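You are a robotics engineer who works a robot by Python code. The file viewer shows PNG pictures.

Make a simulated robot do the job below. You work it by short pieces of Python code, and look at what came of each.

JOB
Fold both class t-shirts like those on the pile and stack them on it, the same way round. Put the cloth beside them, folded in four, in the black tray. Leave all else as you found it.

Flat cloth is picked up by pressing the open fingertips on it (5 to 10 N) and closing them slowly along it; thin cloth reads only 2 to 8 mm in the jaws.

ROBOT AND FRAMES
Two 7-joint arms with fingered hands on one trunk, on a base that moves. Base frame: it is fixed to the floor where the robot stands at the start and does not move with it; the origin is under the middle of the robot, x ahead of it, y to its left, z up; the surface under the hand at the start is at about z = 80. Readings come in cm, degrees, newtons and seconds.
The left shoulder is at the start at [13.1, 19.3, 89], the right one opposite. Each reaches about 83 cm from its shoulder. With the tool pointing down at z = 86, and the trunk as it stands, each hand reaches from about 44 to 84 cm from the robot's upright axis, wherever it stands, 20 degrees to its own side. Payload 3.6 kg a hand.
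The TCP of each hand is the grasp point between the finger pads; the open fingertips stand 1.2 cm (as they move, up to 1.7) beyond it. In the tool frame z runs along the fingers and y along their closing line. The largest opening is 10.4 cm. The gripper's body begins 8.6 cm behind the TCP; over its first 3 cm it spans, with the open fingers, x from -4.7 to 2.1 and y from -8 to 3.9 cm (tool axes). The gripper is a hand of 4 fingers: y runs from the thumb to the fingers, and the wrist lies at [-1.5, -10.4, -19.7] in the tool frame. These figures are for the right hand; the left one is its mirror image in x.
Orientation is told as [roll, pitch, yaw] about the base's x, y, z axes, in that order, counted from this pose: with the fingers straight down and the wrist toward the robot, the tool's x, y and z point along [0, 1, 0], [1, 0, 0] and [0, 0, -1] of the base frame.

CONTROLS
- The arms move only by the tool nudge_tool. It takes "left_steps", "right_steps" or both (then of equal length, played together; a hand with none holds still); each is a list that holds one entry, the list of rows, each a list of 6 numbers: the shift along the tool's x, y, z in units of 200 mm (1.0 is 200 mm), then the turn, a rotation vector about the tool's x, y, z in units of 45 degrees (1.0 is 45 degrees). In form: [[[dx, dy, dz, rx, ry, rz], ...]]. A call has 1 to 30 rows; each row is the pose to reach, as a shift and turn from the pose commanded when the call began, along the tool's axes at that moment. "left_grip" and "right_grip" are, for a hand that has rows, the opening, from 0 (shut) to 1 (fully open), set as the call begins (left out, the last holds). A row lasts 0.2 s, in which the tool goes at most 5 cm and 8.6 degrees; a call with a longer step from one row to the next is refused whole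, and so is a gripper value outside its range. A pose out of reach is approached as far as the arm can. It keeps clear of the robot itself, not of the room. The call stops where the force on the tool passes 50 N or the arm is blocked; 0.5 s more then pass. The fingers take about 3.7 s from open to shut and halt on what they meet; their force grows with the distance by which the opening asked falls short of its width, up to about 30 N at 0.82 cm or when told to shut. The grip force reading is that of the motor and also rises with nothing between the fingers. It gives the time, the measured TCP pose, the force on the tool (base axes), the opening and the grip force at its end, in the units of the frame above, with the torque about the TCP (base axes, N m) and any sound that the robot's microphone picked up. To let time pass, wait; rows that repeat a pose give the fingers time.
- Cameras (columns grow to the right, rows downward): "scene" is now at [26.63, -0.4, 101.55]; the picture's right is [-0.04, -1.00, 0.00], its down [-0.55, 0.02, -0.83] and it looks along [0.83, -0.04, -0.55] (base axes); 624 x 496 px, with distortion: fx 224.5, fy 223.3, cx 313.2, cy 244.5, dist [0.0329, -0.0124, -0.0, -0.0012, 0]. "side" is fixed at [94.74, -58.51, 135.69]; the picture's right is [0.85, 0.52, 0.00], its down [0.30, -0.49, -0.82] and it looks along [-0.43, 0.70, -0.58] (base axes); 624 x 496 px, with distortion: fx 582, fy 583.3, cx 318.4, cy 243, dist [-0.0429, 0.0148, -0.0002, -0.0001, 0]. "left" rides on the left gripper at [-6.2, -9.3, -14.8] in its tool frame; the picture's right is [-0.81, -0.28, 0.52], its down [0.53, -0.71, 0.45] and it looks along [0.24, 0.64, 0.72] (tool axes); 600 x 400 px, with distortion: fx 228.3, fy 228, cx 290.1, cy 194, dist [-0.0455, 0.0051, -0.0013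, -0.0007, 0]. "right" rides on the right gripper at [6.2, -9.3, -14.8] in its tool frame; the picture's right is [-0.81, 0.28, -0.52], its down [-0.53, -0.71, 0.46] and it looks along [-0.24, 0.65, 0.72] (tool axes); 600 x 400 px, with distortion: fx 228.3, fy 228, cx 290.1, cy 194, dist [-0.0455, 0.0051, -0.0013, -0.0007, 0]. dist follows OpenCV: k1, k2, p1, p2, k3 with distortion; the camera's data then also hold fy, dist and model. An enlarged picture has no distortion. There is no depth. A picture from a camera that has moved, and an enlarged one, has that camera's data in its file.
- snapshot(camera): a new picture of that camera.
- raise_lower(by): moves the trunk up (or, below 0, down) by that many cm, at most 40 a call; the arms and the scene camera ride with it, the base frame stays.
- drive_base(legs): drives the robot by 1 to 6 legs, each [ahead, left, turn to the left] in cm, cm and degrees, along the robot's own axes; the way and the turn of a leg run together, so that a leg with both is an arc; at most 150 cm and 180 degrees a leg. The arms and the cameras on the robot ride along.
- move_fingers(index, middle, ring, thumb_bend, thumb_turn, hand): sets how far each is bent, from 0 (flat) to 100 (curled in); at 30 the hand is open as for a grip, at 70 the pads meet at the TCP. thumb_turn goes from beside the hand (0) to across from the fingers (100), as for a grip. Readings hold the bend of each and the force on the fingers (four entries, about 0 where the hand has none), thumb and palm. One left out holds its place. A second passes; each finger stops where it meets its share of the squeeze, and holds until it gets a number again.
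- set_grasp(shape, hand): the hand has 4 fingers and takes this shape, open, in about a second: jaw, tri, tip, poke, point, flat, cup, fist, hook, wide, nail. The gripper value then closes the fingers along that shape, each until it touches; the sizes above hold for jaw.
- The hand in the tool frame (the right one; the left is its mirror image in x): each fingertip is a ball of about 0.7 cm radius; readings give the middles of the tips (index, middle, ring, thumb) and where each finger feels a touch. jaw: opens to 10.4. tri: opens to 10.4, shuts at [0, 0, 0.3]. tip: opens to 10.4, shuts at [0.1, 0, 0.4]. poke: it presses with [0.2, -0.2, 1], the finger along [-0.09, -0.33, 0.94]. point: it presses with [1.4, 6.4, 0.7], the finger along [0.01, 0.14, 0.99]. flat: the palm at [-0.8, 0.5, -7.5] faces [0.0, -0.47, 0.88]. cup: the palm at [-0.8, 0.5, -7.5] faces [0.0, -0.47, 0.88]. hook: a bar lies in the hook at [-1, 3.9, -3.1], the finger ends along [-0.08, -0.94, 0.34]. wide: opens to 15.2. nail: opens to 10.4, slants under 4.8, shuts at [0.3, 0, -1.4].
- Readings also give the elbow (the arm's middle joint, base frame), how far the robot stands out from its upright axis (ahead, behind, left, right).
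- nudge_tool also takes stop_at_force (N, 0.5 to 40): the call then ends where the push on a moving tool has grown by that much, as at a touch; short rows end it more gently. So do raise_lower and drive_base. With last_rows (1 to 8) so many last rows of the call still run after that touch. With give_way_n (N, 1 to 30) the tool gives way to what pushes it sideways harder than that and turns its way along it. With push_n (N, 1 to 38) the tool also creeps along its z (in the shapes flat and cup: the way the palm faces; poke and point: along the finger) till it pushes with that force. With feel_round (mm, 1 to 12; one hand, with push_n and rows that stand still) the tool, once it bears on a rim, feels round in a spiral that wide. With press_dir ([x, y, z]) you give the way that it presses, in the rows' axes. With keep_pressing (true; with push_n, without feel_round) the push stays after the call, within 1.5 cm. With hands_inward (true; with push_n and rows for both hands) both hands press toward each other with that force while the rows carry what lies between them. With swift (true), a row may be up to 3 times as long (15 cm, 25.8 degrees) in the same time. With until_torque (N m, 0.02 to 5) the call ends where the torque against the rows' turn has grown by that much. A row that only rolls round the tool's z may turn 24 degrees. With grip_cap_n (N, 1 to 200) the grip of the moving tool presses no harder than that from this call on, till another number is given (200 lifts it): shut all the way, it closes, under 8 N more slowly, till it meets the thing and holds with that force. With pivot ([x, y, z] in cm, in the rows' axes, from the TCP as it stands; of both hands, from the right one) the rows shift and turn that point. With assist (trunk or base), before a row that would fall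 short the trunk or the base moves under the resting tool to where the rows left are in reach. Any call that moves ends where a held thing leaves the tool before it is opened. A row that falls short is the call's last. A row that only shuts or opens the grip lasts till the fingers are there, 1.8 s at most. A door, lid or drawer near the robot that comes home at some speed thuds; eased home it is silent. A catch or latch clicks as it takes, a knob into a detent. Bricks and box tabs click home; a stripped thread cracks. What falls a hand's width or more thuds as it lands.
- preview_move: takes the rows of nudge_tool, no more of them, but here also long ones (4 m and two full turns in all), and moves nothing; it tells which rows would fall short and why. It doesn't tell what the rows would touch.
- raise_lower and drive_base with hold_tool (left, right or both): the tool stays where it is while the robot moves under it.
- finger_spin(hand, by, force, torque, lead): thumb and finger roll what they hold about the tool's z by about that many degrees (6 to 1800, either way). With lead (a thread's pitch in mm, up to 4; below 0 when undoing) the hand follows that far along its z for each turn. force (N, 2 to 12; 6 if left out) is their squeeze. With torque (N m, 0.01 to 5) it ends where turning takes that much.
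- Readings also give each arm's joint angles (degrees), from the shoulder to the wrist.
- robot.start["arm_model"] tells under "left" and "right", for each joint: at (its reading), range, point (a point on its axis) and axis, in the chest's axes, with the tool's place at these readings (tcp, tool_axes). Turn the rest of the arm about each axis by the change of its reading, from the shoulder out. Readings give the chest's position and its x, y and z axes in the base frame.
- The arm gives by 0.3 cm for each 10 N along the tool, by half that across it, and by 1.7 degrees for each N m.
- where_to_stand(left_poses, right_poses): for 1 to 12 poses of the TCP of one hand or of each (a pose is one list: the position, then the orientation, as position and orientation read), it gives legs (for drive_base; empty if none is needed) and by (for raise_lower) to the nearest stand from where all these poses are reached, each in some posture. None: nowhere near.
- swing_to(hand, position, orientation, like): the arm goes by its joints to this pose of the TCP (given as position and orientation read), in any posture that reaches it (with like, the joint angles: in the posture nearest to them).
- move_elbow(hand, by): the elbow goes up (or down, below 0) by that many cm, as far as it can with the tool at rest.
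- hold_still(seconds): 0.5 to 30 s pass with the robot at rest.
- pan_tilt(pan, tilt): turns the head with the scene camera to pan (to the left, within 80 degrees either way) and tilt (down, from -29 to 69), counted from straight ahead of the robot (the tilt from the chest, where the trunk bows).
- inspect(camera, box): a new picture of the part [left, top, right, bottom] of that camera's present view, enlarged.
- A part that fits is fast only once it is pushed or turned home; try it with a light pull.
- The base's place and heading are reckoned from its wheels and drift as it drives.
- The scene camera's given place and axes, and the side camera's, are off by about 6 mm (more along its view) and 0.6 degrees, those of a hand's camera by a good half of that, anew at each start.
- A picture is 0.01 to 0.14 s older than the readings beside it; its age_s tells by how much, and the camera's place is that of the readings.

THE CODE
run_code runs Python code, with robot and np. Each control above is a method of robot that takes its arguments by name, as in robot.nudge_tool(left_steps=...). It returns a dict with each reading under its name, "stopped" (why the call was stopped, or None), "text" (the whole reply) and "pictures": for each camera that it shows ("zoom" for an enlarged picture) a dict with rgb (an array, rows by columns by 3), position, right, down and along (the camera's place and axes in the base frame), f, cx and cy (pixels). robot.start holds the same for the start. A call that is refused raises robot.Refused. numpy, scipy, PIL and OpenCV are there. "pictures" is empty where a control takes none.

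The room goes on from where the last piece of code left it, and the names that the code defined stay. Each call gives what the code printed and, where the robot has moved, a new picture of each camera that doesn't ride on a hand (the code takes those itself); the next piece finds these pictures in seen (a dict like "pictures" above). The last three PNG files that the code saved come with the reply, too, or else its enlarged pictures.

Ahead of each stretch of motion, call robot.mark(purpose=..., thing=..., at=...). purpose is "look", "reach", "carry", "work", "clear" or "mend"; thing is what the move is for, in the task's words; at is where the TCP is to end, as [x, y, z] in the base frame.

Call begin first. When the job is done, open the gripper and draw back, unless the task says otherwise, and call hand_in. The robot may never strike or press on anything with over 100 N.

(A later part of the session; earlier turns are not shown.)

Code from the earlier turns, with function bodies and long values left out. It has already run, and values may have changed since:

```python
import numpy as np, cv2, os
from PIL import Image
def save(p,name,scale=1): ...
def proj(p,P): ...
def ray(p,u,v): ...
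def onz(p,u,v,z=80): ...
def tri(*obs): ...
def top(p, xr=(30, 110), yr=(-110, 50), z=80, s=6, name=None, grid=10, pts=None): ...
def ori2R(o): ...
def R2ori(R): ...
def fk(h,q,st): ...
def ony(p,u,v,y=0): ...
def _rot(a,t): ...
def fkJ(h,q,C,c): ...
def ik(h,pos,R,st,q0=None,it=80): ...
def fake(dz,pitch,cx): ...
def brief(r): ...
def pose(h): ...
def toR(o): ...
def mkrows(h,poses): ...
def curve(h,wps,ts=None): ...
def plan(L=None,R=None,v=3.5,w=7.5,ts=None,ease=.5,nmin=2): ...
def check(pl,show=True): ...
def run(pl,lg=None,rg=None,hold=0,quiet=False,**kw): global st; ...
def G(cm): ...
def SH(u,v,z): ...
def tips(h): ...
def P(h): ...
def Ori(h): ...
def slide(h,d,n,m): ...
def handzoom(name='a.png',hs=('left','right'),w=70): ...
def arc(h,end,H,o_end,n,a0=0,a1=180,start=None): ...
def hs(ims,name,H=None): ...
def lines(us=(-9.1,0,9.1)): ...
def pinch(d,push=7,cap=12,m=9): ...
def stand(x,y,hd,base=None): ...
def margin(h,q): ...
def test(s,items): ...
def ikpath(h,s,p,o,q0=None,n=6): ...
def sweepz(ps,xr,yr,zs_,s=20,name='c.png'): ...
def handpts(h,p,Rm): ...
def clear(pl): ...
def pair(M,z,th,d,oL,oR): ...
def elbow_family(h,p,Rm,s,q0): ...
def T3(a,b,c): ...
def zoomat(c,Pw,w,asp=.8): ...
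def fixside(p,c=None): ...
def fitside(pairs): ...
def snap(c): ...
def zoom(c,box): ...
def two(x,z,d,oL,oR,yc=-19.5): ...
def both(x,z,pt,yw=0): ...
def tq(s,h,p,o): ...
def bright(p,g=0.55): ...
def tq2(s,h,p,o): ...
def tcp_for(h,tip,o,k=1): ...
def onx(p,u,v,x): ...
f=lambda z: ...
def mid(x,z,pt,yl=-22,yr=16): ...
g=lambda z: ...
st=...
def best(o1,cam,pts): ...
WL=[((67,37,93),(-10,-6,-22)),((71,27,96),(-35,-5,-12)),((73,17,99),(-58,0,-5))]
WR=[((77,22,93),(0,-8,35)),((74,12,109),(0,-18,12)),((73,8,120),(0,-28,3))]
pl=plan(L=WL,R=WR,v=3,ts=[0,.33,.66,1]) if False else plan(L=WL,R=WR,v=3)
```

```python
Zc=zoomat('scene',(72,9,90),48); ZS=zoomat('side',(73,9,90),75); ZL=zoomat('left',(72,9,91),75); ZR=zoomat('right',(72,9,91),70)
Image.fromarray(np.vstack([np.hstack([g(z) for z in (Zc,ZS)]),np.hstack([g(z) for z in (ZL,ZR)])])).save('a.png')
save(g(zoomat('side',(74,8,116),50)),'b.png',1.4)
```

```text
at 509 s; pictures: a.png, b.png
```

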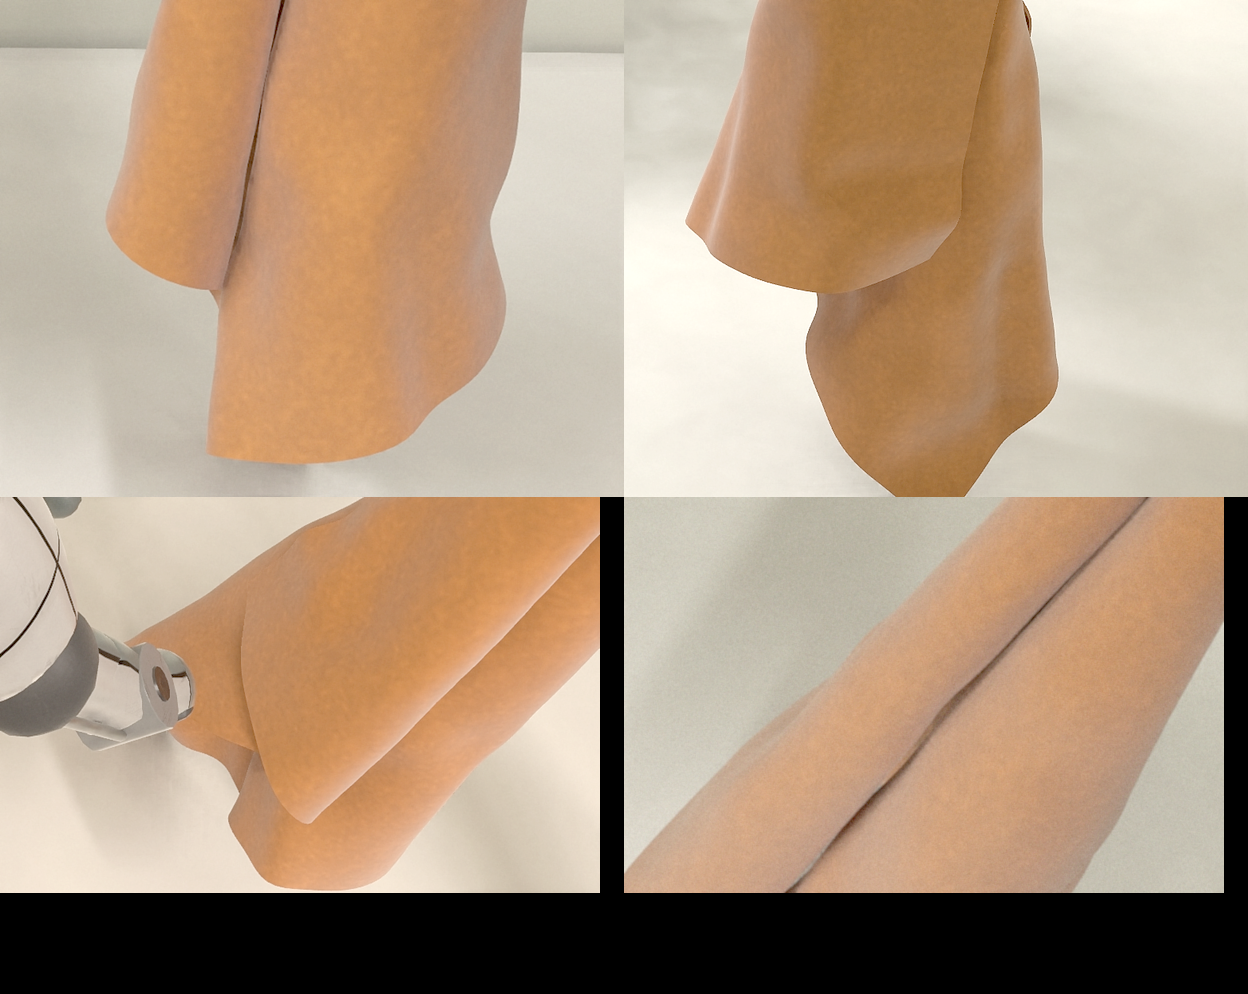

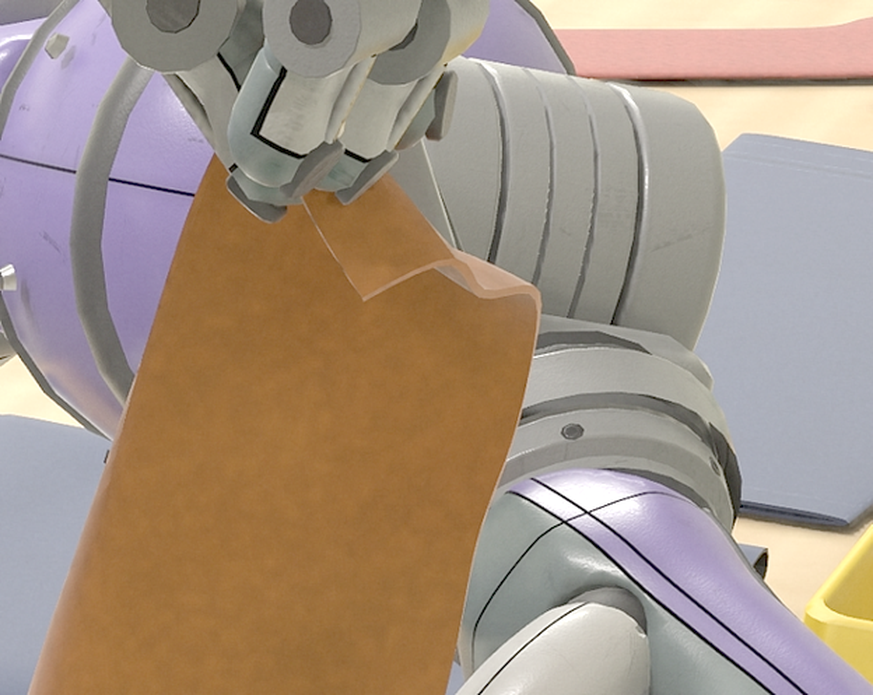

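```python
eC=[(107,220),(120,250),(150,272),(190,287),(222,290)]
for uv in [(245,110),(242,180),(256,250),(280,300),(308,326)]: print('left lobe',uv,best((ZL,*uv),Zc,eC))
ox,oy=18,-14
print('right lobe tip',tri((Zc,208,455),(ZS,688-624+ox,222+oy)),tri((Zc,208,455),(ZL,262,385)),tri((Zc,208,455),(ZL,229,322)))
eC2=[(208,455),(300,463),(390,450),(435,410),(480,375),(505,310),(492,220)]
for uv in [(707,243),(820,292),(930,260),(958,220)]: print('right lobe',uv,best((ZS,uv[0]-624+ox,uv[1]+oy),Zc,eC2))
ps=snap('side'); print('bottom',onx(ps,434+4,304-3,75),onx(ps,434+4,304-3,74),onx(ps,434+4,304-3,76))
print(onx(ZL,253,253,70),onx(ZL,253,253,72))
```

```text
left lobe (245, 110) (2.36, [73.11, 13.75, 92.43])
left lobe (242, 180) (1.1, [72.9, 10.8, 88.94])
left lobe (256, 250) (0.17, [70.48, 11.46, 89.74])
left lobe (280, 300) (0.0, [68.41, 12.54, 91.14])
left lobe (308, 326) (0.0, [67.25, 12.7, 92.03])
right lobe tip (array([64.23, 11.22, 88.15]), [1.02, 1.02]) (array([66.55, 11.69, 87.13]), [0.07, 0.07]) (array([68.88, 11.19, 85.48]), [0.57, 0.57])
right lobe (707, 243) (0.01, [65.33, 8.72, 88.34])
right lobe (820, 292) (0.02, [71.4, 4.42, 91.07])
right lobe (930, 260) (1.45, [73.56, 5.1, 91.64])
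right lobe (958, 220) (2.18, [73.57, 5.61, 92.35])
bottom [75.   9.1 79.1] [74.  12.4 76.2] [76.   5.8 82. ]
[70.  13.2 91.7] [72.   6.2 83.9]
at 509 s; pictures: none, as the robot has not moved
```

```python
def enh(p):
    im=(p['rgb'] if isinstance(p,dict) else p); lab=cv2.cvtColor(im,cv2.COLOR_RGB2LAB); lab[...,0]=cv2.createCLAHE(3.0,(4,4)).apply(lab[...,0]); return cv2.cvtColor(lab,cv2.COLOR_LAB2RGB)
Z1=zoom('left',[290,190,400,320]); Z2=zoom('left',[330,60,600,280]); Z3=zoom('scene',[315,140,375,235])
hs([enh(Z1),enh(Z3)],'a.png',H=700); save(enh(Z2),'b.png',1.8)
```

```text
at 509 s; pictures: a.png, b.png
```

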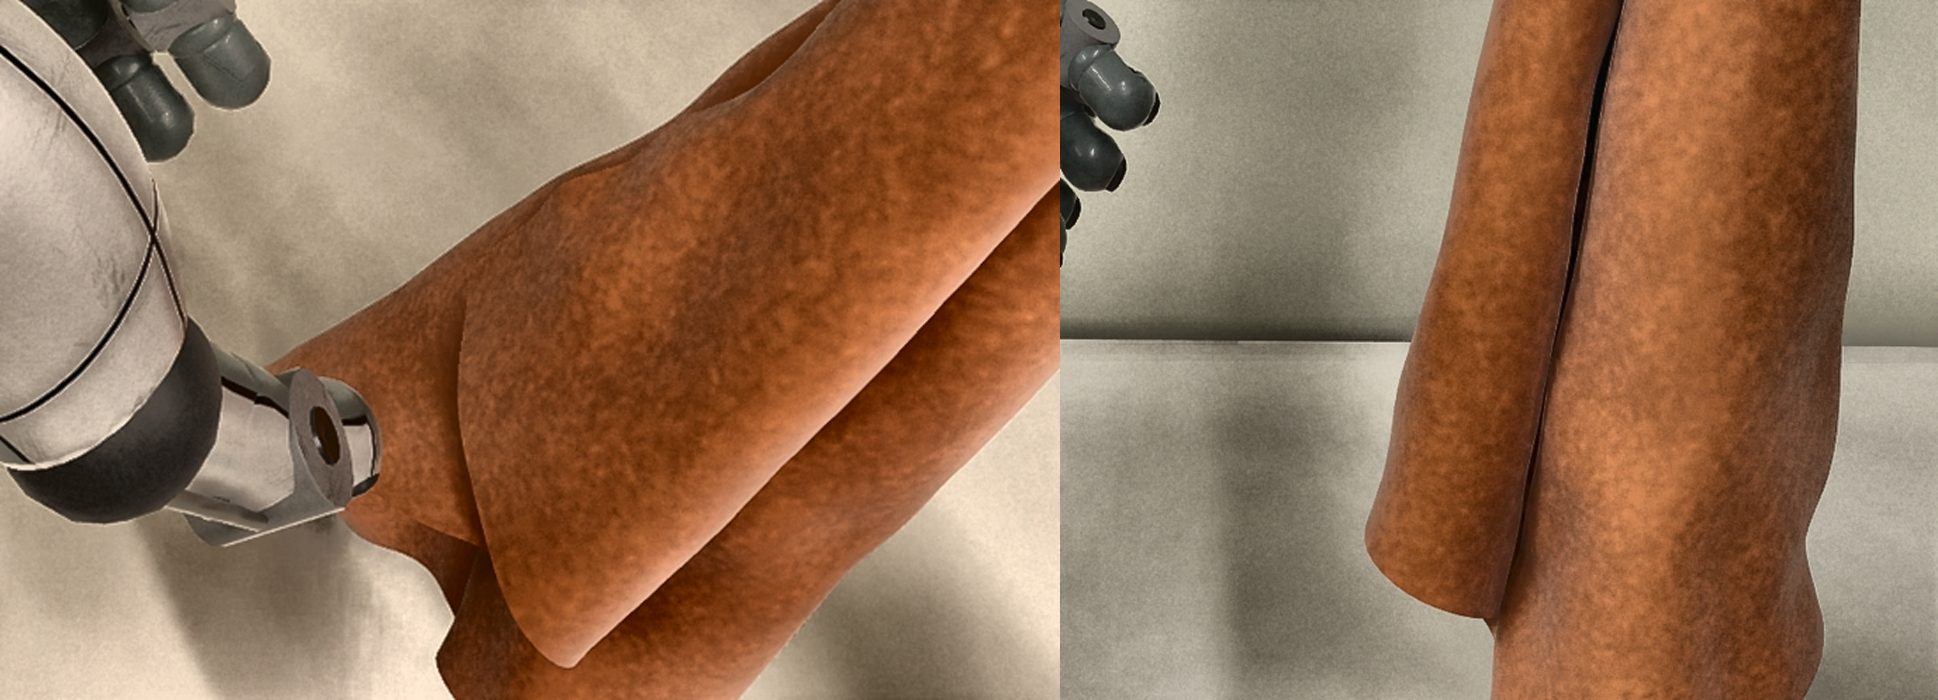

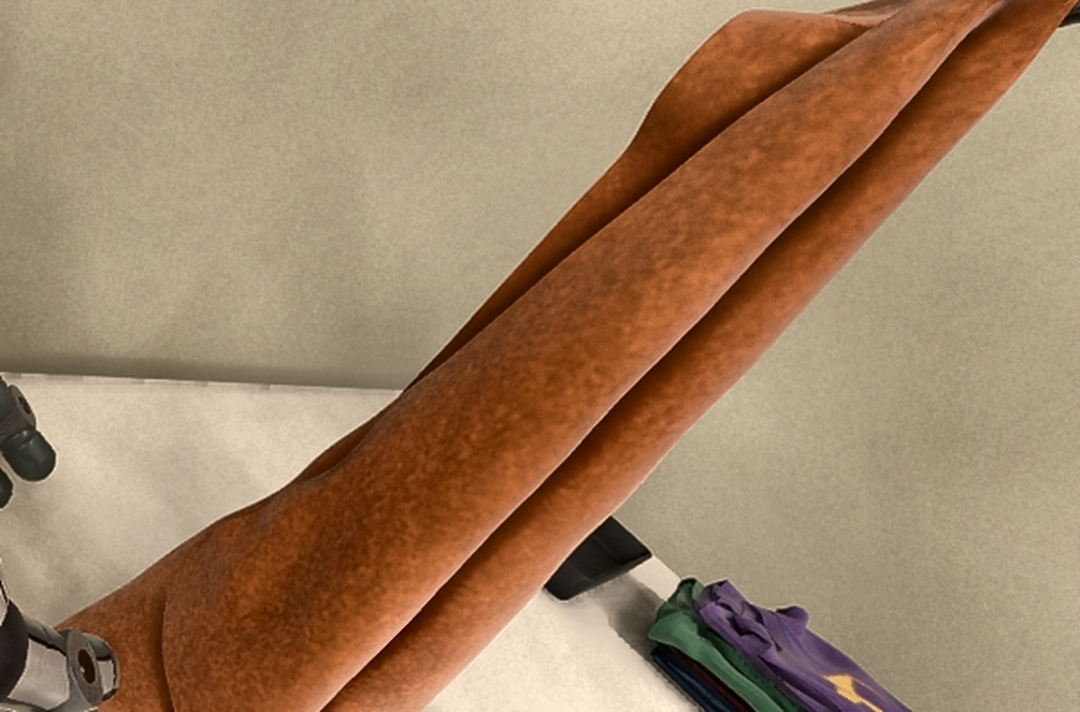

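```python
for y in (45,55,65):
    print(tq2(st,'right',(73,8,121),(0,-28,y)), tq2(st,'right',(73,8,121),(0,-15,y)))
pl=plan(R=[((73,8,121),(0,-22,55))],v=2,w=6); t=check(pl); clear(pl)
```

```text
r (73, 8, 121) (0, -28, 45) e0.0 m7 q[147, 38, -55, 89, -89, 73, -164] elb[51.0, -23.0, 112.0] r (73, 8, 121) (0, -15, 45) e0.0 m2 q[153, 30, -58, 75, -85, 87, -170] elb[52.0, -19.0, 116.0]
r (73, 8, 121) (0, -28, 55) e4.7 m0 q[131, 32, -30, 84, -94, 84, -172] elb[54.0, -21.0, 106.0] r (73, 8, 121) (0, -15, 55) e7.1 m0 q[134, 23, -27, 72, -97, 102, -172] elb[56.0, -16.0, 108.0]
r (73, 8, 121) (0, -28, 65) e15.7 m0 q[114, 27, -2, 85, -102, 94, -172] elb[55.0, -19.0, 98.0] r (73, 8, 121) (0, -15, 65) e8.1 m0 q[129, 10, -7, 75, -112, 115, -172] elb[57.0, -11.0, 105.0]
right 11 rows; ik err 6.98 elbow min z 107.9 q [ 136.   34.  -35.   78.  -90.   86. -172.]
right hand would fall short: row 11, 12 (row 11: joint 7 at its end (1 is at the shoulder); short by 0.1 cm and 5.0 degrees; another posture of the arm reaches the last pose; with assist the robot looks for a place from which the rows are in reach)
right fingertips at the last pose, as now bent (base frame): [[72.7, 8.6, 120.7], [73.9, 7.6, 120.6], [75.3, 6.4, 121.0], [72.6, 7.2, 120.2]]
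arm-arm clearance 21.4 (0, 6, 6)
at 509 s; pictures: scene, side
```

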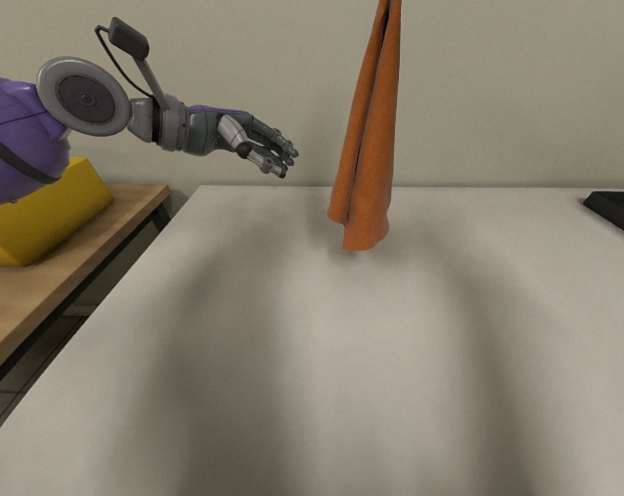

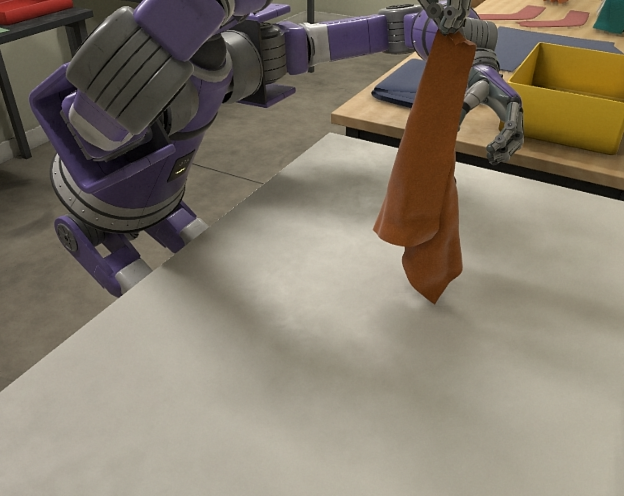

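```python
s=stand(19,-5,1.3)
for y in (60,70,78): print(tq2(s,'right',(72,9,121),(0,-22,y)))
print(tq2(s,'left',(72,22,99.5),(-58,0,-5)),tq2(s,'left',(69,13,93),(-58,0,-25)))
robot.mark(purpose='reach',thing='cloth',at=[72,9,121])
st=robot.drive_base(legs=[[2.6,-17.8,0]],hold_tool='both'); brief(st)
pl=plan(R=[((72,9,121),(0,-22,70))],v=2,w=6); t=check(pl); clear(pl)
if t.startswith('every'):
    run(pl,hold=5)
    Zc=zoomat('scene',(71,10,93),75); ZS=zoomat('side',(72,9,92),100); ZL=zoomat('left',(71,10,93),110); ZR=zoomat('right',(71,10,92),70)
    Image.fromarray(np.vstack([np.hstack([g(z) for z in (Zc,ZS)]),np.hstack([g(z) for z in (ZL,ZR)])])).save('a.png')
```

```text
r (72, 9, 121) (0, -22, 60) e0.0 m5 q[151, 10, -56, 73, -89, 74, -167] elb[57.0, -26.0, 116.0]
r (72, 9, 121) (0, -22, 70) e8.0 m0 q[150, 18, -62, 68, -73, 67, -172] elb[57.0, -31.0, 115.0]
r (72, 9, 121) (0, -22, 78) e13.5 m0 q[131, 12, -36, 68, -89, 83, -172] elb[60.0, -28.0, 106.0]
l (72, 22, 99.5) (-58, 0, -5) e0.0 m29 q[123, 81, -72, 99, 135, -53, 22] elb[35.0, 45.0, 102.0] l (69, 13, 93) (-58, 0, -25) e0.0 m23 q[113, 72, -72, 101, 140, -54, 7] elb[40.0, 44.0, 100.0]
{'clock': 511.4, 'stopped': None, 'robot x, y, heading': [17.93, 4.98, 1.0], 'chest position': [25.96, 5.42, 102.81]}
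left pos [73.16, 22.11, 99.5] ori [-58.1, 0.2, -5.1] F [0.4, 0.8, -0.7] open 4.95 gf 0.0 ff [0.0, 0.0, 0.0, 0.0, 0.0, 0.0] elb [39.4, 53.5, 101.9]
right pos [73.08, 8.17, 119.74] ori [-0.3, -27.9, 3.3] F [-0.2, -0.4, 0.1] open 0.0 gf 12.2 ff [0.0, 0.0, 0.0, 0.0, 0.0, 0.0] elb [53.1, -20.1, 119.2]
right 14 rows; ik err 15.24 elbow min z 103.9 q [ 135.   39.  -46.   80.  -75.   69. -172.]
right hand would fall short: row 12, 13, 14, 15 (row 12: joint 7 at its end (1 is at the shoulder); short by 0.1 cm and 4.0 degrees; another posture of the arm reaches the last pose; with assist the robot looks for a place from which the rows are in reach)
right fingertips at the last pose, as now bent (base frame): [[71.6, 9.5, 120.7], [73.0, 8.8, 120.6], [74.6, 8.0, 121.0], [71.8, 8.1, 120.2]]
arm-arm clearance 21.3 (0, 6, 6)
at 512 s; pictures: scene, side
```

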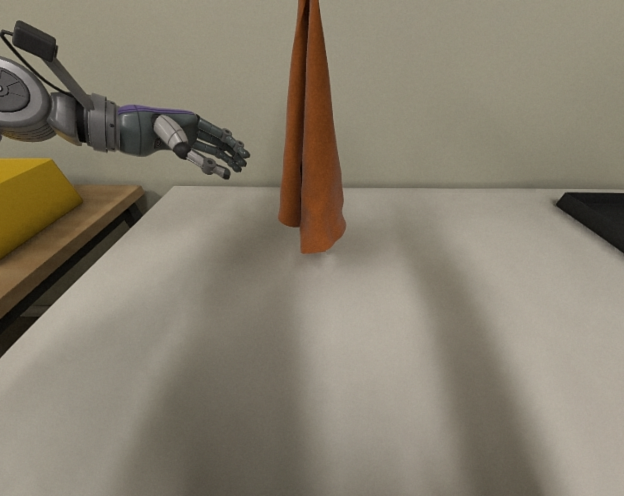

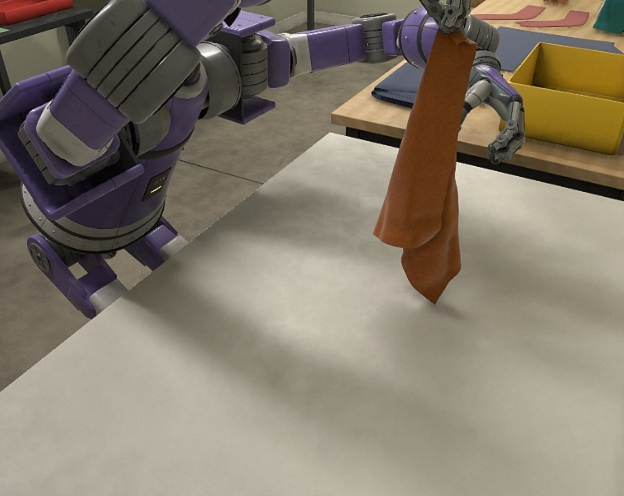

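```python
print(st['text'][:600])
for p in [(66,14,121),(62,14,121),(64,18,121)]:
    for o in [(0,-22,62),(0,-22,72),(0,-10,72),(-15,-22,72),(15,-22,72)]:
        print(tq2(st,'right',p,o))
```

```text
clock: 511.4
left_position: [73.16, 22.11, 99.5]
left_orientation: [-58.1, 0.2, -5.1]
left_ft_force: [0.4, 0.8, -0.7]
left_moment: [-0.14, -0.02, -0.1]
left_opening: 4.95
left_grasp_force: 0.0
left_shape: jaw
left_bend: [51.0, 51.0, 51.0, 51.0, 100.0]
left_finger forces: [0.0, 0.0, 0.0, 0.0, 0.0, 0.0]
left_fingertips: [[-0.61, 3.23, 0.4], [1.1, 3.19, 0.39], [2.66, 3.35, 0.03], [-0.01, -3.26, 0.37]]
left_joint angles: [124.7, 71.0, -74.1, 105.5, 119.9, -43.1, 40.4]
left_elbow: [39.4, 53.5, 101.9]
right_position: [73.08, 8.17, 119.74]
right_orientation: [-0.3, -27.9, 3.3]
right_ft_force: [-0.2, 
r (66, 14, 121) (0, -22, 62) e0.0 m9 q[149, 20, -52, 87, -85, 78, -162] elb[55.0, -22.0, 115.0]
r (66, 14, 121) (0, -22, 72) e0.7 m0 q[142, 15, -41, 82, -86, 84, -172] elb[57.0, -19.0, 112.0]
r (66, 14, 121) (0, -10, 72) e2.5 m0 q[138, -6, -17, 74, -111, 115, -172] elb[58.0, -9.0, 110.0]
r (66, 14, 121) (-15, -22, 72) e0.0 m0 q[151, 21, -55, 91, -87, 75, -171] elb[55.0, -22.0, 116.0]
r (66, 14, 121) (15, -22, 72) e1.1 m0 q[136, 8, -30, 73, -84, 92, -172] elb[58.0, -16.0, 109.0]
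r (62, 14, 121) (0, -22, 62) e0.0 m17 q[150, 21, -50, 94, -85, 79, -155] elb[55.0, -22.0, 115.0]
r (62, 14, 121) (0, -22, 72) e0.0 m4 q[148, 20, -48, 90, -78, 78, -167] elb[56.0, -22.0, 114.0]
r (62, 14, 121) (0, -10, 72) e0.0 m1 q[153, 13, -51, 77, -76, 90, -171] elb[55.0, -18.0, 117.0]
r (62, 14, 121) (-15, -22, 72) e0.0 m7 q[153, 22, -53, 98, -87, 77, -164] elb[54.0, -23.0, 116.0]
r (62, 14, 121) (15, -22, 72) e0.0 m3 q[143, 18, -45, 82, -70, 80, -169] elb[57.0, -21.0, 112.0]
r (64, 18, 121) (0, -22, 62) e0.0 m15 q[151, 15, -53, 87, -88, 77, -157] elb[56.0, -19.0, 116.0]
r (64, 18, 121) (0, -22, 72) e0.0 m2 q[148, 14, -51, 82, -81, 76, -170] elb[56.0, -18.0, 115.0]
r (64, 18, 121) (0, -10, 72) e0.7 m0 q[146, -1, -35, 69, -95, 100, -172] elb[57.0, -11.0, 114.0]
r (64, 18, 121) (-15, -22, 72) e0.0 m6 q[153, 15, -55, 91, -91, 75, -166] elb[55.0, -19.0, 117.0]
r (64, 18, 121) (15, -22, 72) e0.0 m0 q[144, 11, -46, 74, -73, 79, -172] elb[57.0, -17.0, 112.0]
at 512 s; pictures: none, as the robot has not moved
```

```python
print(st['text'][600:])
```

```text
-0.4, 0.1]
right_moment: [0.04, 0.03, 0.06]
right_opening: 0.0
right_grasp_force: 12.2
right_shape: jaw
right_bend: [70.0, 71.0, 72.0, 70.0, 100.0]
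right_finger forces: [0.0, 0.0, 0.0, 0.0, 0.0, 0.0]
right_fingertips: [[0.56, 0.19, 0.38], [-1.02, 0.01, 0.44], [-2.78, 0.08, 0.03], [-0.14, -1.11, 0.43]]
right_joint angles: [160.4, 17.5, -70.4, 94.2, -119.1, 98.5, -112.2]
right_elbow: [53.1, -20.1, 119.2]
trunk travel left (down, up): [-24.3, 29.3]
robot x, y, heading: [17.93, 4.98, 1.0]
stands out: [62.0, 29.0, 55.0, 33.0]
chest position: [25.96, 5.42, 102.81]
chest axes: [[0.7975, 0.0162, -0.6031], [-0.0205, 0.9998, -0.0003], [0.6029, 0.0126, 0.7977]]
head pan, tilt: [4.1, 42.0]
cut short: leg 1
at 512 s; pictures: none, as the robot has not moved
```

```python
pl=plan(R=[((64.5,13,121),(-10,-22,70))],L=[((66.5,26,96.5),(-58,0,-12))],v=2,w=6); t=check(pl); clear(pl)
if t.startswith('every'):
    run(pl,hold=6)
    Zc=zoomat('scene',(63,14,93),85); ZS=zoomat('side',(64,13,92),100); ZL=zoomat('left',(64,14,93),110); ZR=zoomat('right',(64,14,92),70)
    Image.fromarray(np.vstack([np.hstack([g(z) for z in (Zc,ZS)]),np.hstack([g(z) for z in (ZL,ZR)])])).save('a.png')
```

```text
left 14 rows; ik err 0.01 elbow min z 101.4 q [118.  83. -72. 111. 136. -47.  21.]
right 14 rows; ik err 0.04 elbow min z 114.7 q [ 150.   22.  -51.   92.  -86.   78. -168.]
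right hand would fall short: row 8, 9, 10, 11, 12, 13, 14, 15 (row 8: the arm would meet the robot's body; short by 1.1 cm and 7.0 degrees; another posture of the arm reaches the last pose; with assist the robot looks for a place from which the rows are in reach)
left fingertips at the last pose, as now bent (base frame): [[69.5, 24.6, 96.8], [69.7, 25.5, 95.4], [70.0, 26.6, 94.2], [63.2, 26.4, 96.3]]
right fingertips at the last pose, as now bent (base frame): [[64.2, 13.5, 120.6], [65.5, 12.7, 120.8], [67.0, 11.9, 121.4], [64.4, 12.1, 120.2]]
arm-arm clearance 21.3 (0, 6, 6)
at 512 s; pictures: scene, side
```

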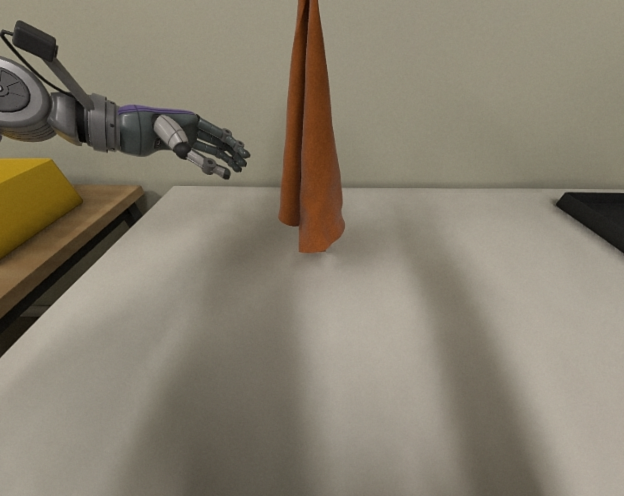

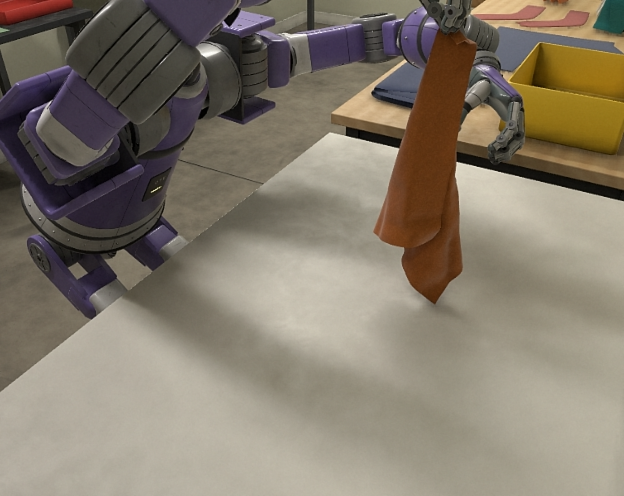

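```python
for p in [(68,13,121),(70,16,121),(72,12,121),(68,18,120)]:
    for o in [(0,-22,60),(0,-35,62),(0,-35,70),(10,-35,70),(0,-45,70)]:
        pl=plan(R=[(p,o)],v=2,w=6); t=check(pl,False); print(p,o,'OK' if t.startswith('every') else t[29:130])
```

```text
(68, 13, 121) (0, -22, 60) OK
(68, 13, 121) (0, -35, 62) OK
(68, 13, 121) (0, -35, 70) OK
(68, 13, 121) (10, -35, 70) OK
(68, 13, 121) (0, -45, 70) OK
(70, 16, 121) (0, -22, 60) OK
(70, 16, 121) (0, -35, 62) OK
(70, 16, 121) (0, -35, 70) OK
(70, 16, 121) (10, -35, 70) row 15, 16, 17 (row 15: joint 7 at its end (1 is at the shoulder); short by 0.3 cm and 3.0 degrees; a
(70, 16, 121) (0, -45, 70) OK
(72, 12, 121) (0, -22, 60) OK
(72, 12, 121) (0, -35, 62) OK
(72, 12, 121) (0, -35, 70) row 13, 14, 15 (row 13: joint 7 at its end (1 is at the shoulder); short by 0.3 cm and 4.0 degrees; a
(72, 12, 121) (10, -35, 70) row 14, 15, 16, 17 (row 14: joint 7 at its end (1 is at the shoulder); short by 0.3 cm and 4.0 degree
(72, 12, 121) (0, -45, 70) row 15, 16 (row 15: joint 7 at its end (1 is at the shoulder); short by 0.3 cm and 5.0 degrees; anoth
(68, 18, 120) (0, -22, 60) OK
(68, 18, 120) (0, -35, 62) OK
(68, 18, 120) (0, -35, 70) OK
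(68, 18, 120) (10, -35, 70) OK
(68, 18, 120) (0, -45, 70) OK
at 512 s; pictures: scene, side
```

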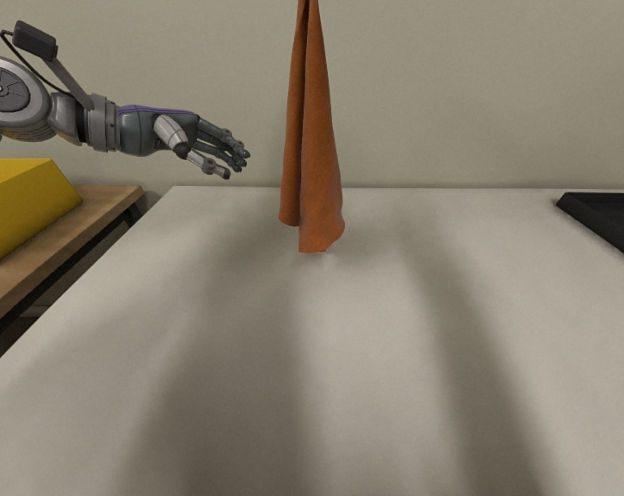

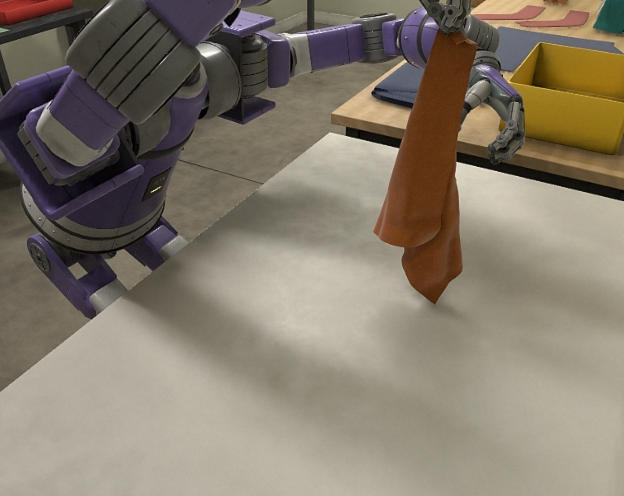

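```python
pl=plan(R=[((68,13,121),(0,-35,70))],L=[((70,26,96.5),(-58,0,-12))],v=2,w=6); t=check(pl); clear(pl)
if t.startswith('every'):
    robot.mark(purpose='reach',thing='cloth',at=[70,26,96.5])
    run(pl,hold=6)
    Zc=zoomat('scene',(67,14,93),80); ZS=zoomat('side',(68,13,92),100); ZL=zoomat('left',(68,14,93),110); ZR=zoomat('right',(68,14,92),70)
    Image.fromarray(np.vstack([np.hstack([g(z) for z in (Zc,ZS)]),np.hstack([g(z) for z in (ZL,ZR)])])).save('a.png')
```

```text
left 14 rows; ik err 0.01 elbow min z 100.9 q [118.  77. -71. 103. 134. -49.  20.]
right 14 rows; ik err 0.1 elbow min z 107.4 q [ 134.   20.  -37.   91.  -90.   73. -172.]
every row is in reach
left fingertips at the last pose, as now bent (base frame): [[73.0, 24.6, 96.8], [73.2, 25.5, 95.4], [73.5, 26.6, 94.2], [66.7, 26.4, 96.3]]
right fingertips at the last pose, as now bent (base frame): [[67.6, 13.6, 120.8], [69.0, 12.8, 120.7], [70.6, 12.0, 121.0], [67.9, 12.3, 120.0]]
arm-arm clearance 21.5 (0, 6, 6)
{'clock': 516.3, 'stopped': None, 'robot x, y, heading': [17.93, 4.96, 1.0], 'chest position': [25.96, 5.38, 102.86]}
left pos [69.98, 25.96, 96.47] ori [-58.1, 0.0, -11.8] F [0.5, 0.8, -0.5] open 4.95 gf 0.1 ff [0.0, 0.0, 0.0, 0.0, 0.1, 0.1] elb [36.4, 54.6, 100.8]
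right pos [68.0, 12.97, 120.96] ori [0.1, -35.0, 69.9] F [0.5, 0.1, 0.0] open 0.0 gf 11.6 ff [0.0, 0.1, 0.0, 0.0, 0.0, 0.1] elb [57.1, -23.2, 108.3]
at 516 s; pictures: scene, side, a.png
```

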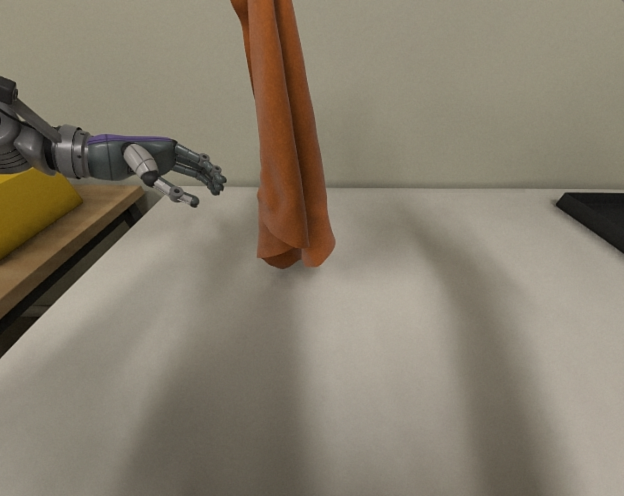

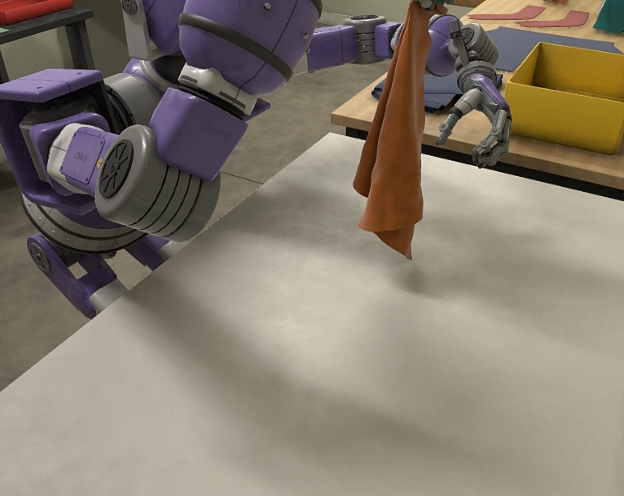

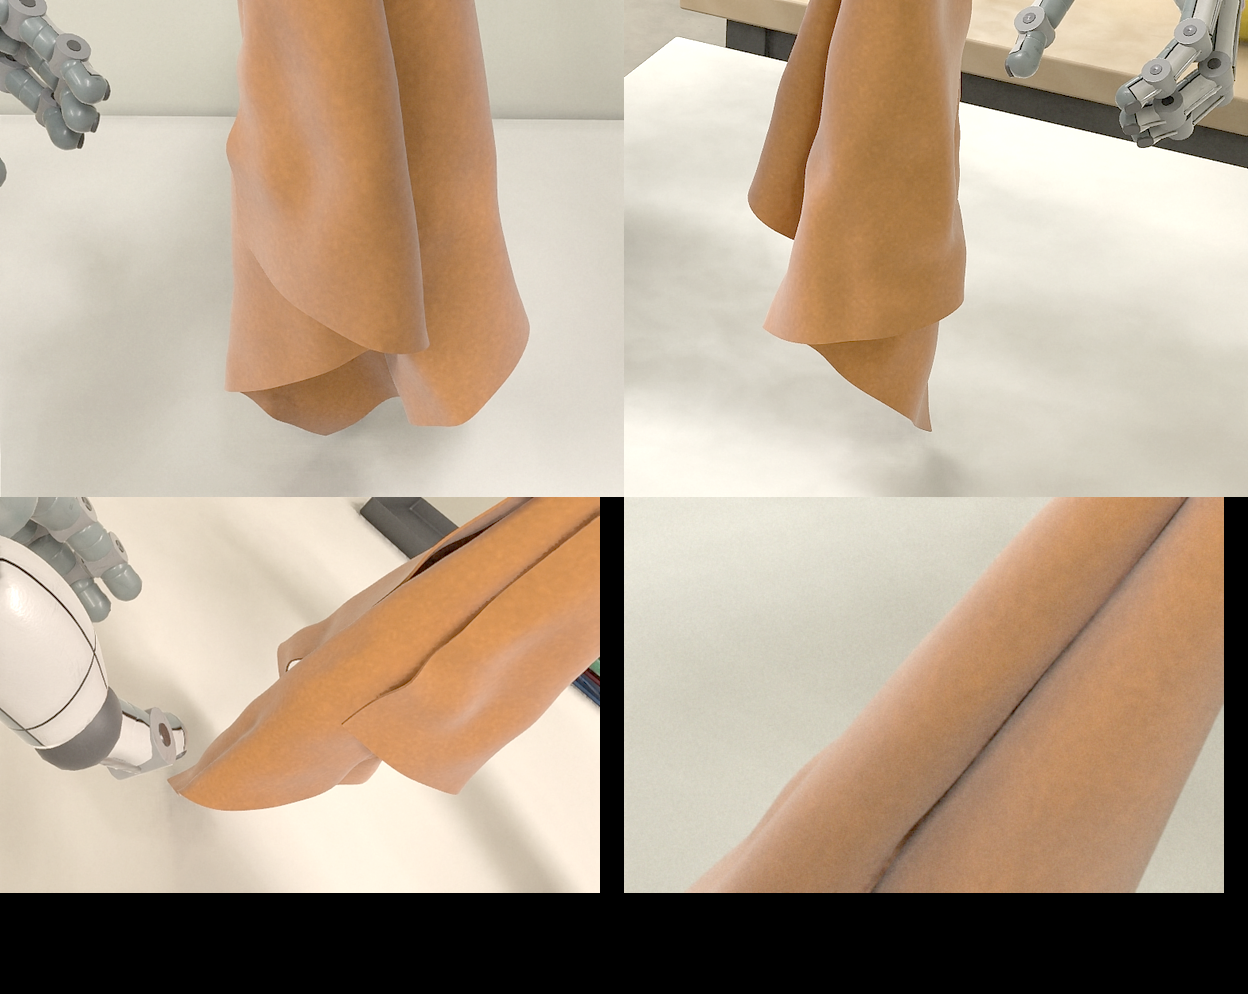

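```python
W1=[((67,14,121),(0,-28,5)),((65,15,120),(0,-20,-55))]
pl=plan(R=W1,L=[((67,29,97),(-30,0,-12)),((66,31,97),(0,0,-15))],v=2.5,w=8.3); t=check(pl); clear(pl)
s=st
for it in [('right',(70,3,106),(0,-10,-58)),('right',(78,-14,86),(0,0,-60)),('right',(65,15,120),(0,-20,-55))]: print(tq(s,*it))
```

```text
left 19 rows; ik err 0.04 elbow min z 101.0 q [137.  73. -70. 122.  88. -82.  34.]
right 19 rows; ik err 10.46 elbow min z 108.9 q [ 170.   -9.  -84.   62. -105.  115.  -78.]
right hand would fall short: row 5, 6, 7, 8, 9, 10, 11, 12, 13, 14, 15, 16, 17, 18, 19, 20 (row 5: the arm would meet the robot's body; short by 0.1 cm and 3.0 degrees; the last pose is in reach with the trunk moved by 20.0 cm; with assist the robot looks for a place from which the rows are in reach)
left fingertips at the last pose, as now bent (base frame): [[69.0, 29.6, 96.6], [69.4, 31.2, 96.6], [69.9, 32.7, 97.0], [62.8, 31.9, 96.7]]
right fingertips at the last pose, as now bent (base frame): [[65.6, 15.2, 119.7], [64.3, 14.3, 119.7], [62.7, 13.4, 120.0], [64.3, 15.6, 119.3]]
arm-arm clearance 8.2 (17, 5, 6)
r (70, 3, 106) (0, -10, -58) e1.1 m0 q[170, 6, -104, 85, -85, 115, -57] elb[51.0, -14.0, 122.0]
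r (78, -14, 86) (0, 0, -60) e0.0 m0 q[126, 36, -81, 96, -125, 115, -69] elb[55.0, -29.0, 102.0]
r (65, 15, 120) (0, -20, -55) e10.5 m0 q[170, -9, -84, 62, -105, 115, -78] elb[50.0, -6.0, 123.0]
at 516 s; pictures: scene, side
```

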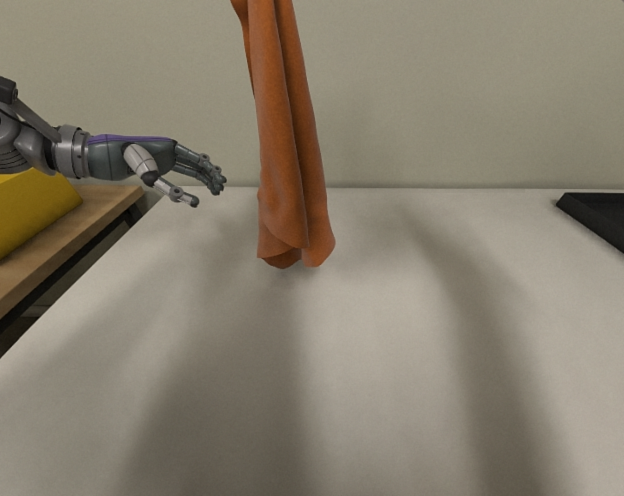

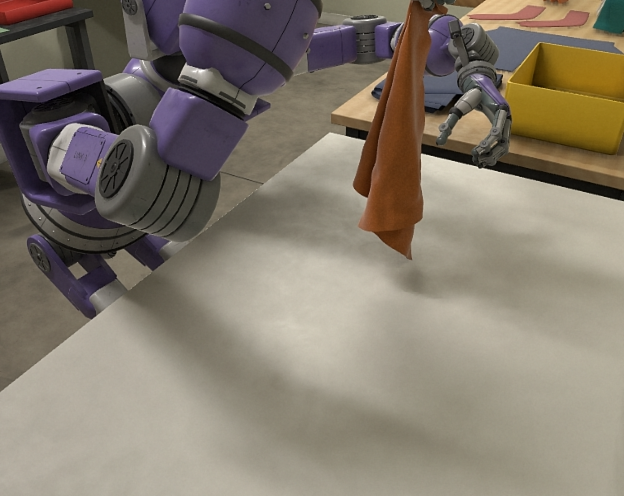

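```python
W1=[((70,13,121),(0,-32,25)),((70.5,12,120),(8,-28,-18))]
pl=plan(R=W1,L=[((67,29,97),(-30,0,-12)),((66,32,97),(0,0,-15))],v=2.5,w=7.5); t=check(pl); clear(pl)
if t.startswith('every'):
    robot.mark(purpose='work',thing='cloth',at=[88,-10,87])
    run(pl,lg=G(3.5),hold=2,quiet=True)
    pl=plan(R=[((75,6.5,111.5),(6,-22,-20)),((82,-2,99.5),(3,-14,-20)),((89,-10.5,87),(0,-8,-18))],v=2.5); t=check(pl); clear(pl)
    if t.startswith('every'): run(pl)
    pc=snap('scene'); ps=snap('side')
    hs([bright(zoomat('scene',(75,8,83),90),.75),bright(zoomat('side',(76,8,83),130),.75)],'a.png',H=680)
```

```text
left 15 rows; ik err 0.05 elbow min z 101.1 q [137.  74. -70. 121.  88. -82.  32.]
right 15 rows; ik err 0.03 elbow min z 108.8 q [ 162.    4.  -70.   87. -125.  115.  -95.]
right hand would fall short: row 10, 11, 12, 13, 14, 15, 16 (row 10: the arm would meet the robot's body; short by 0.2 cm and 9.0 degrees; the last pose is in reach with the trunk moved by 10.0 cm; with assist the robot looks for a place from which the rows are in reach)
left fingertips at the last pose, as now bent (base frame): [[69.0, 30.6, 96.6], [69.4, 32.2, 96.6], [69.9, 33.7, 97.0], [62.9, 32.9, 96.7]]
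right fingertips at the last pose, as now bent (base frame): [[70.9, 12.6, 119.8], [70.5, 11.0, 119.6], [69.8, 9.3, 119.7], [69.7, 12.1, 119.1]]
arm-arm clearance 12.1 (14, 5, 6)
at 516 s; pictures: scene, side
```

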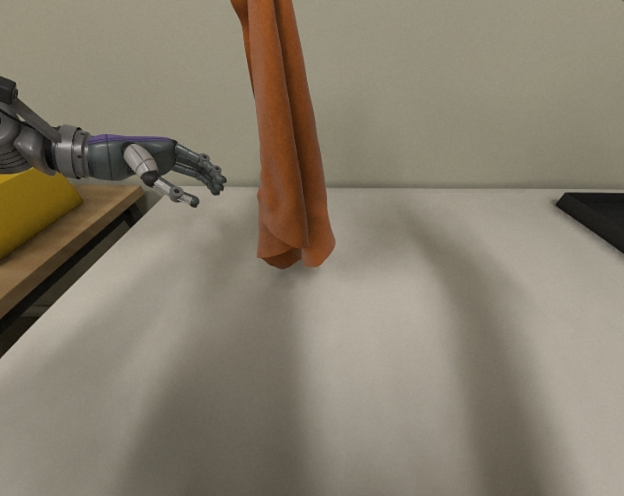

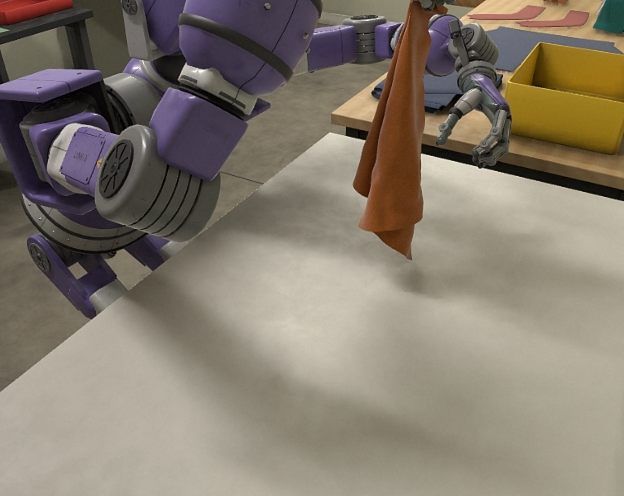

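```python
WR=[((72,11,121),(0,-32,30)),((74,7,120),(5,-28,0)),((77,3.5,113),(6,-22,-14)),((83.5,-5,100),(3,-14,-20)),((90,-14,87),(0,-10,-18))]
pl=plan(R=WR,v=2.5,w=7.5); t=check(pl)
pl2=plan(R=WR[:2],L=[((67,29,97),(-30,0,-12)),((68,28,97),(0,0,-15))],v=2.5,w=7.5); t2=check(pl2); clear(pl2)
if t.startswith('every') and t2.startswith('every'):
    robot.mark(purpose='work',thing='cloth',at=[90,-14,87])
    run(pl2,lg=G(3.5),hold=2,quiet=True)
    pl=plan(R=WR[2:],v=2.5); t=check(pl,False); clear(pl)
    if t.startswith('every'): run(pl)
    pc=snap('scene'); ps=snap('side')
    hs([bright(zoomat('scene',(77,4,83),80),.75),bright(zoomat('side',(77,4,83),130),.75)],'a.png',H=680)
    save(top(snap('left'),(58,98),(-20,24),z=80.5,s=20,grid=5),'b.png')
```

```text
right 39 rows; ik err 0.05 elbow min z 100.9 q [ 124.   37.  -81.   83. -136.   77. -113.]
every row is in reach
right fingertips at the last pose, as now bent (base frame): [[90.4, -13.5, 86.7], [89.8, -15.0, 86.7], [89.2, -16.7, 87.1], [89.1, -13.9, 86.5]]
left 12 rows; ik err 0.04 elbow min z 101.2 q [137.  66. -72. 119.  85. -83.  38.]
right 12 rows; ik err 0.03 elbow min z 108.8 q [ 155.   19.  -64.   95. -123.  100. -112.]
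every row is in reach
left fingertips at the last pose, as now bent (base frame): [[71.0, 26.6, 96.6], [71.4, 28.2, 96.6], [71.9, 29.7, 97.0], [64.8, 28.8, 96.7]]
right fingertips at the last pose, as now bent (base frame): [[74.3, 7.6, 119.8], [74.2, 6.0, 119.6], [74.1, 4.2, 119.8], [73.2, 6.8, 119.2]]
arm-arm clearance 15.9 (11, 5, 6)
arm-arm clearance 14.0 (5, 6, 6)
{'clock': 524.2, 'stopped': None, 'robot x, y, heading': [17.93, 4.96, 1.0], 'chest position': [25.95, 5.37, 102.9]}
left pos [68.08, 28.04, 97.05] ori [0.3, -0.1, -15.1] F [-0.1, 0.4, 0.0] open 3.5 gf 0.0 ff [0.0, 0.0, 0.1, 0.0, 0.1, 0.0] elb [41.2, 52.4, 105.2]
right pos [90.14, -14.06, 87.01] ori [0.2, -10.4, -17.9] F [-0.1, -0.2, 0.2] open 0.0 gf 11.9 ff [0.0, 0.0, 0.0, 0.0, 0.0, 0.1] elb [54.7, -30.1, 101.6]
at 524 s; pictures: scene, side, a.png, b.png
```

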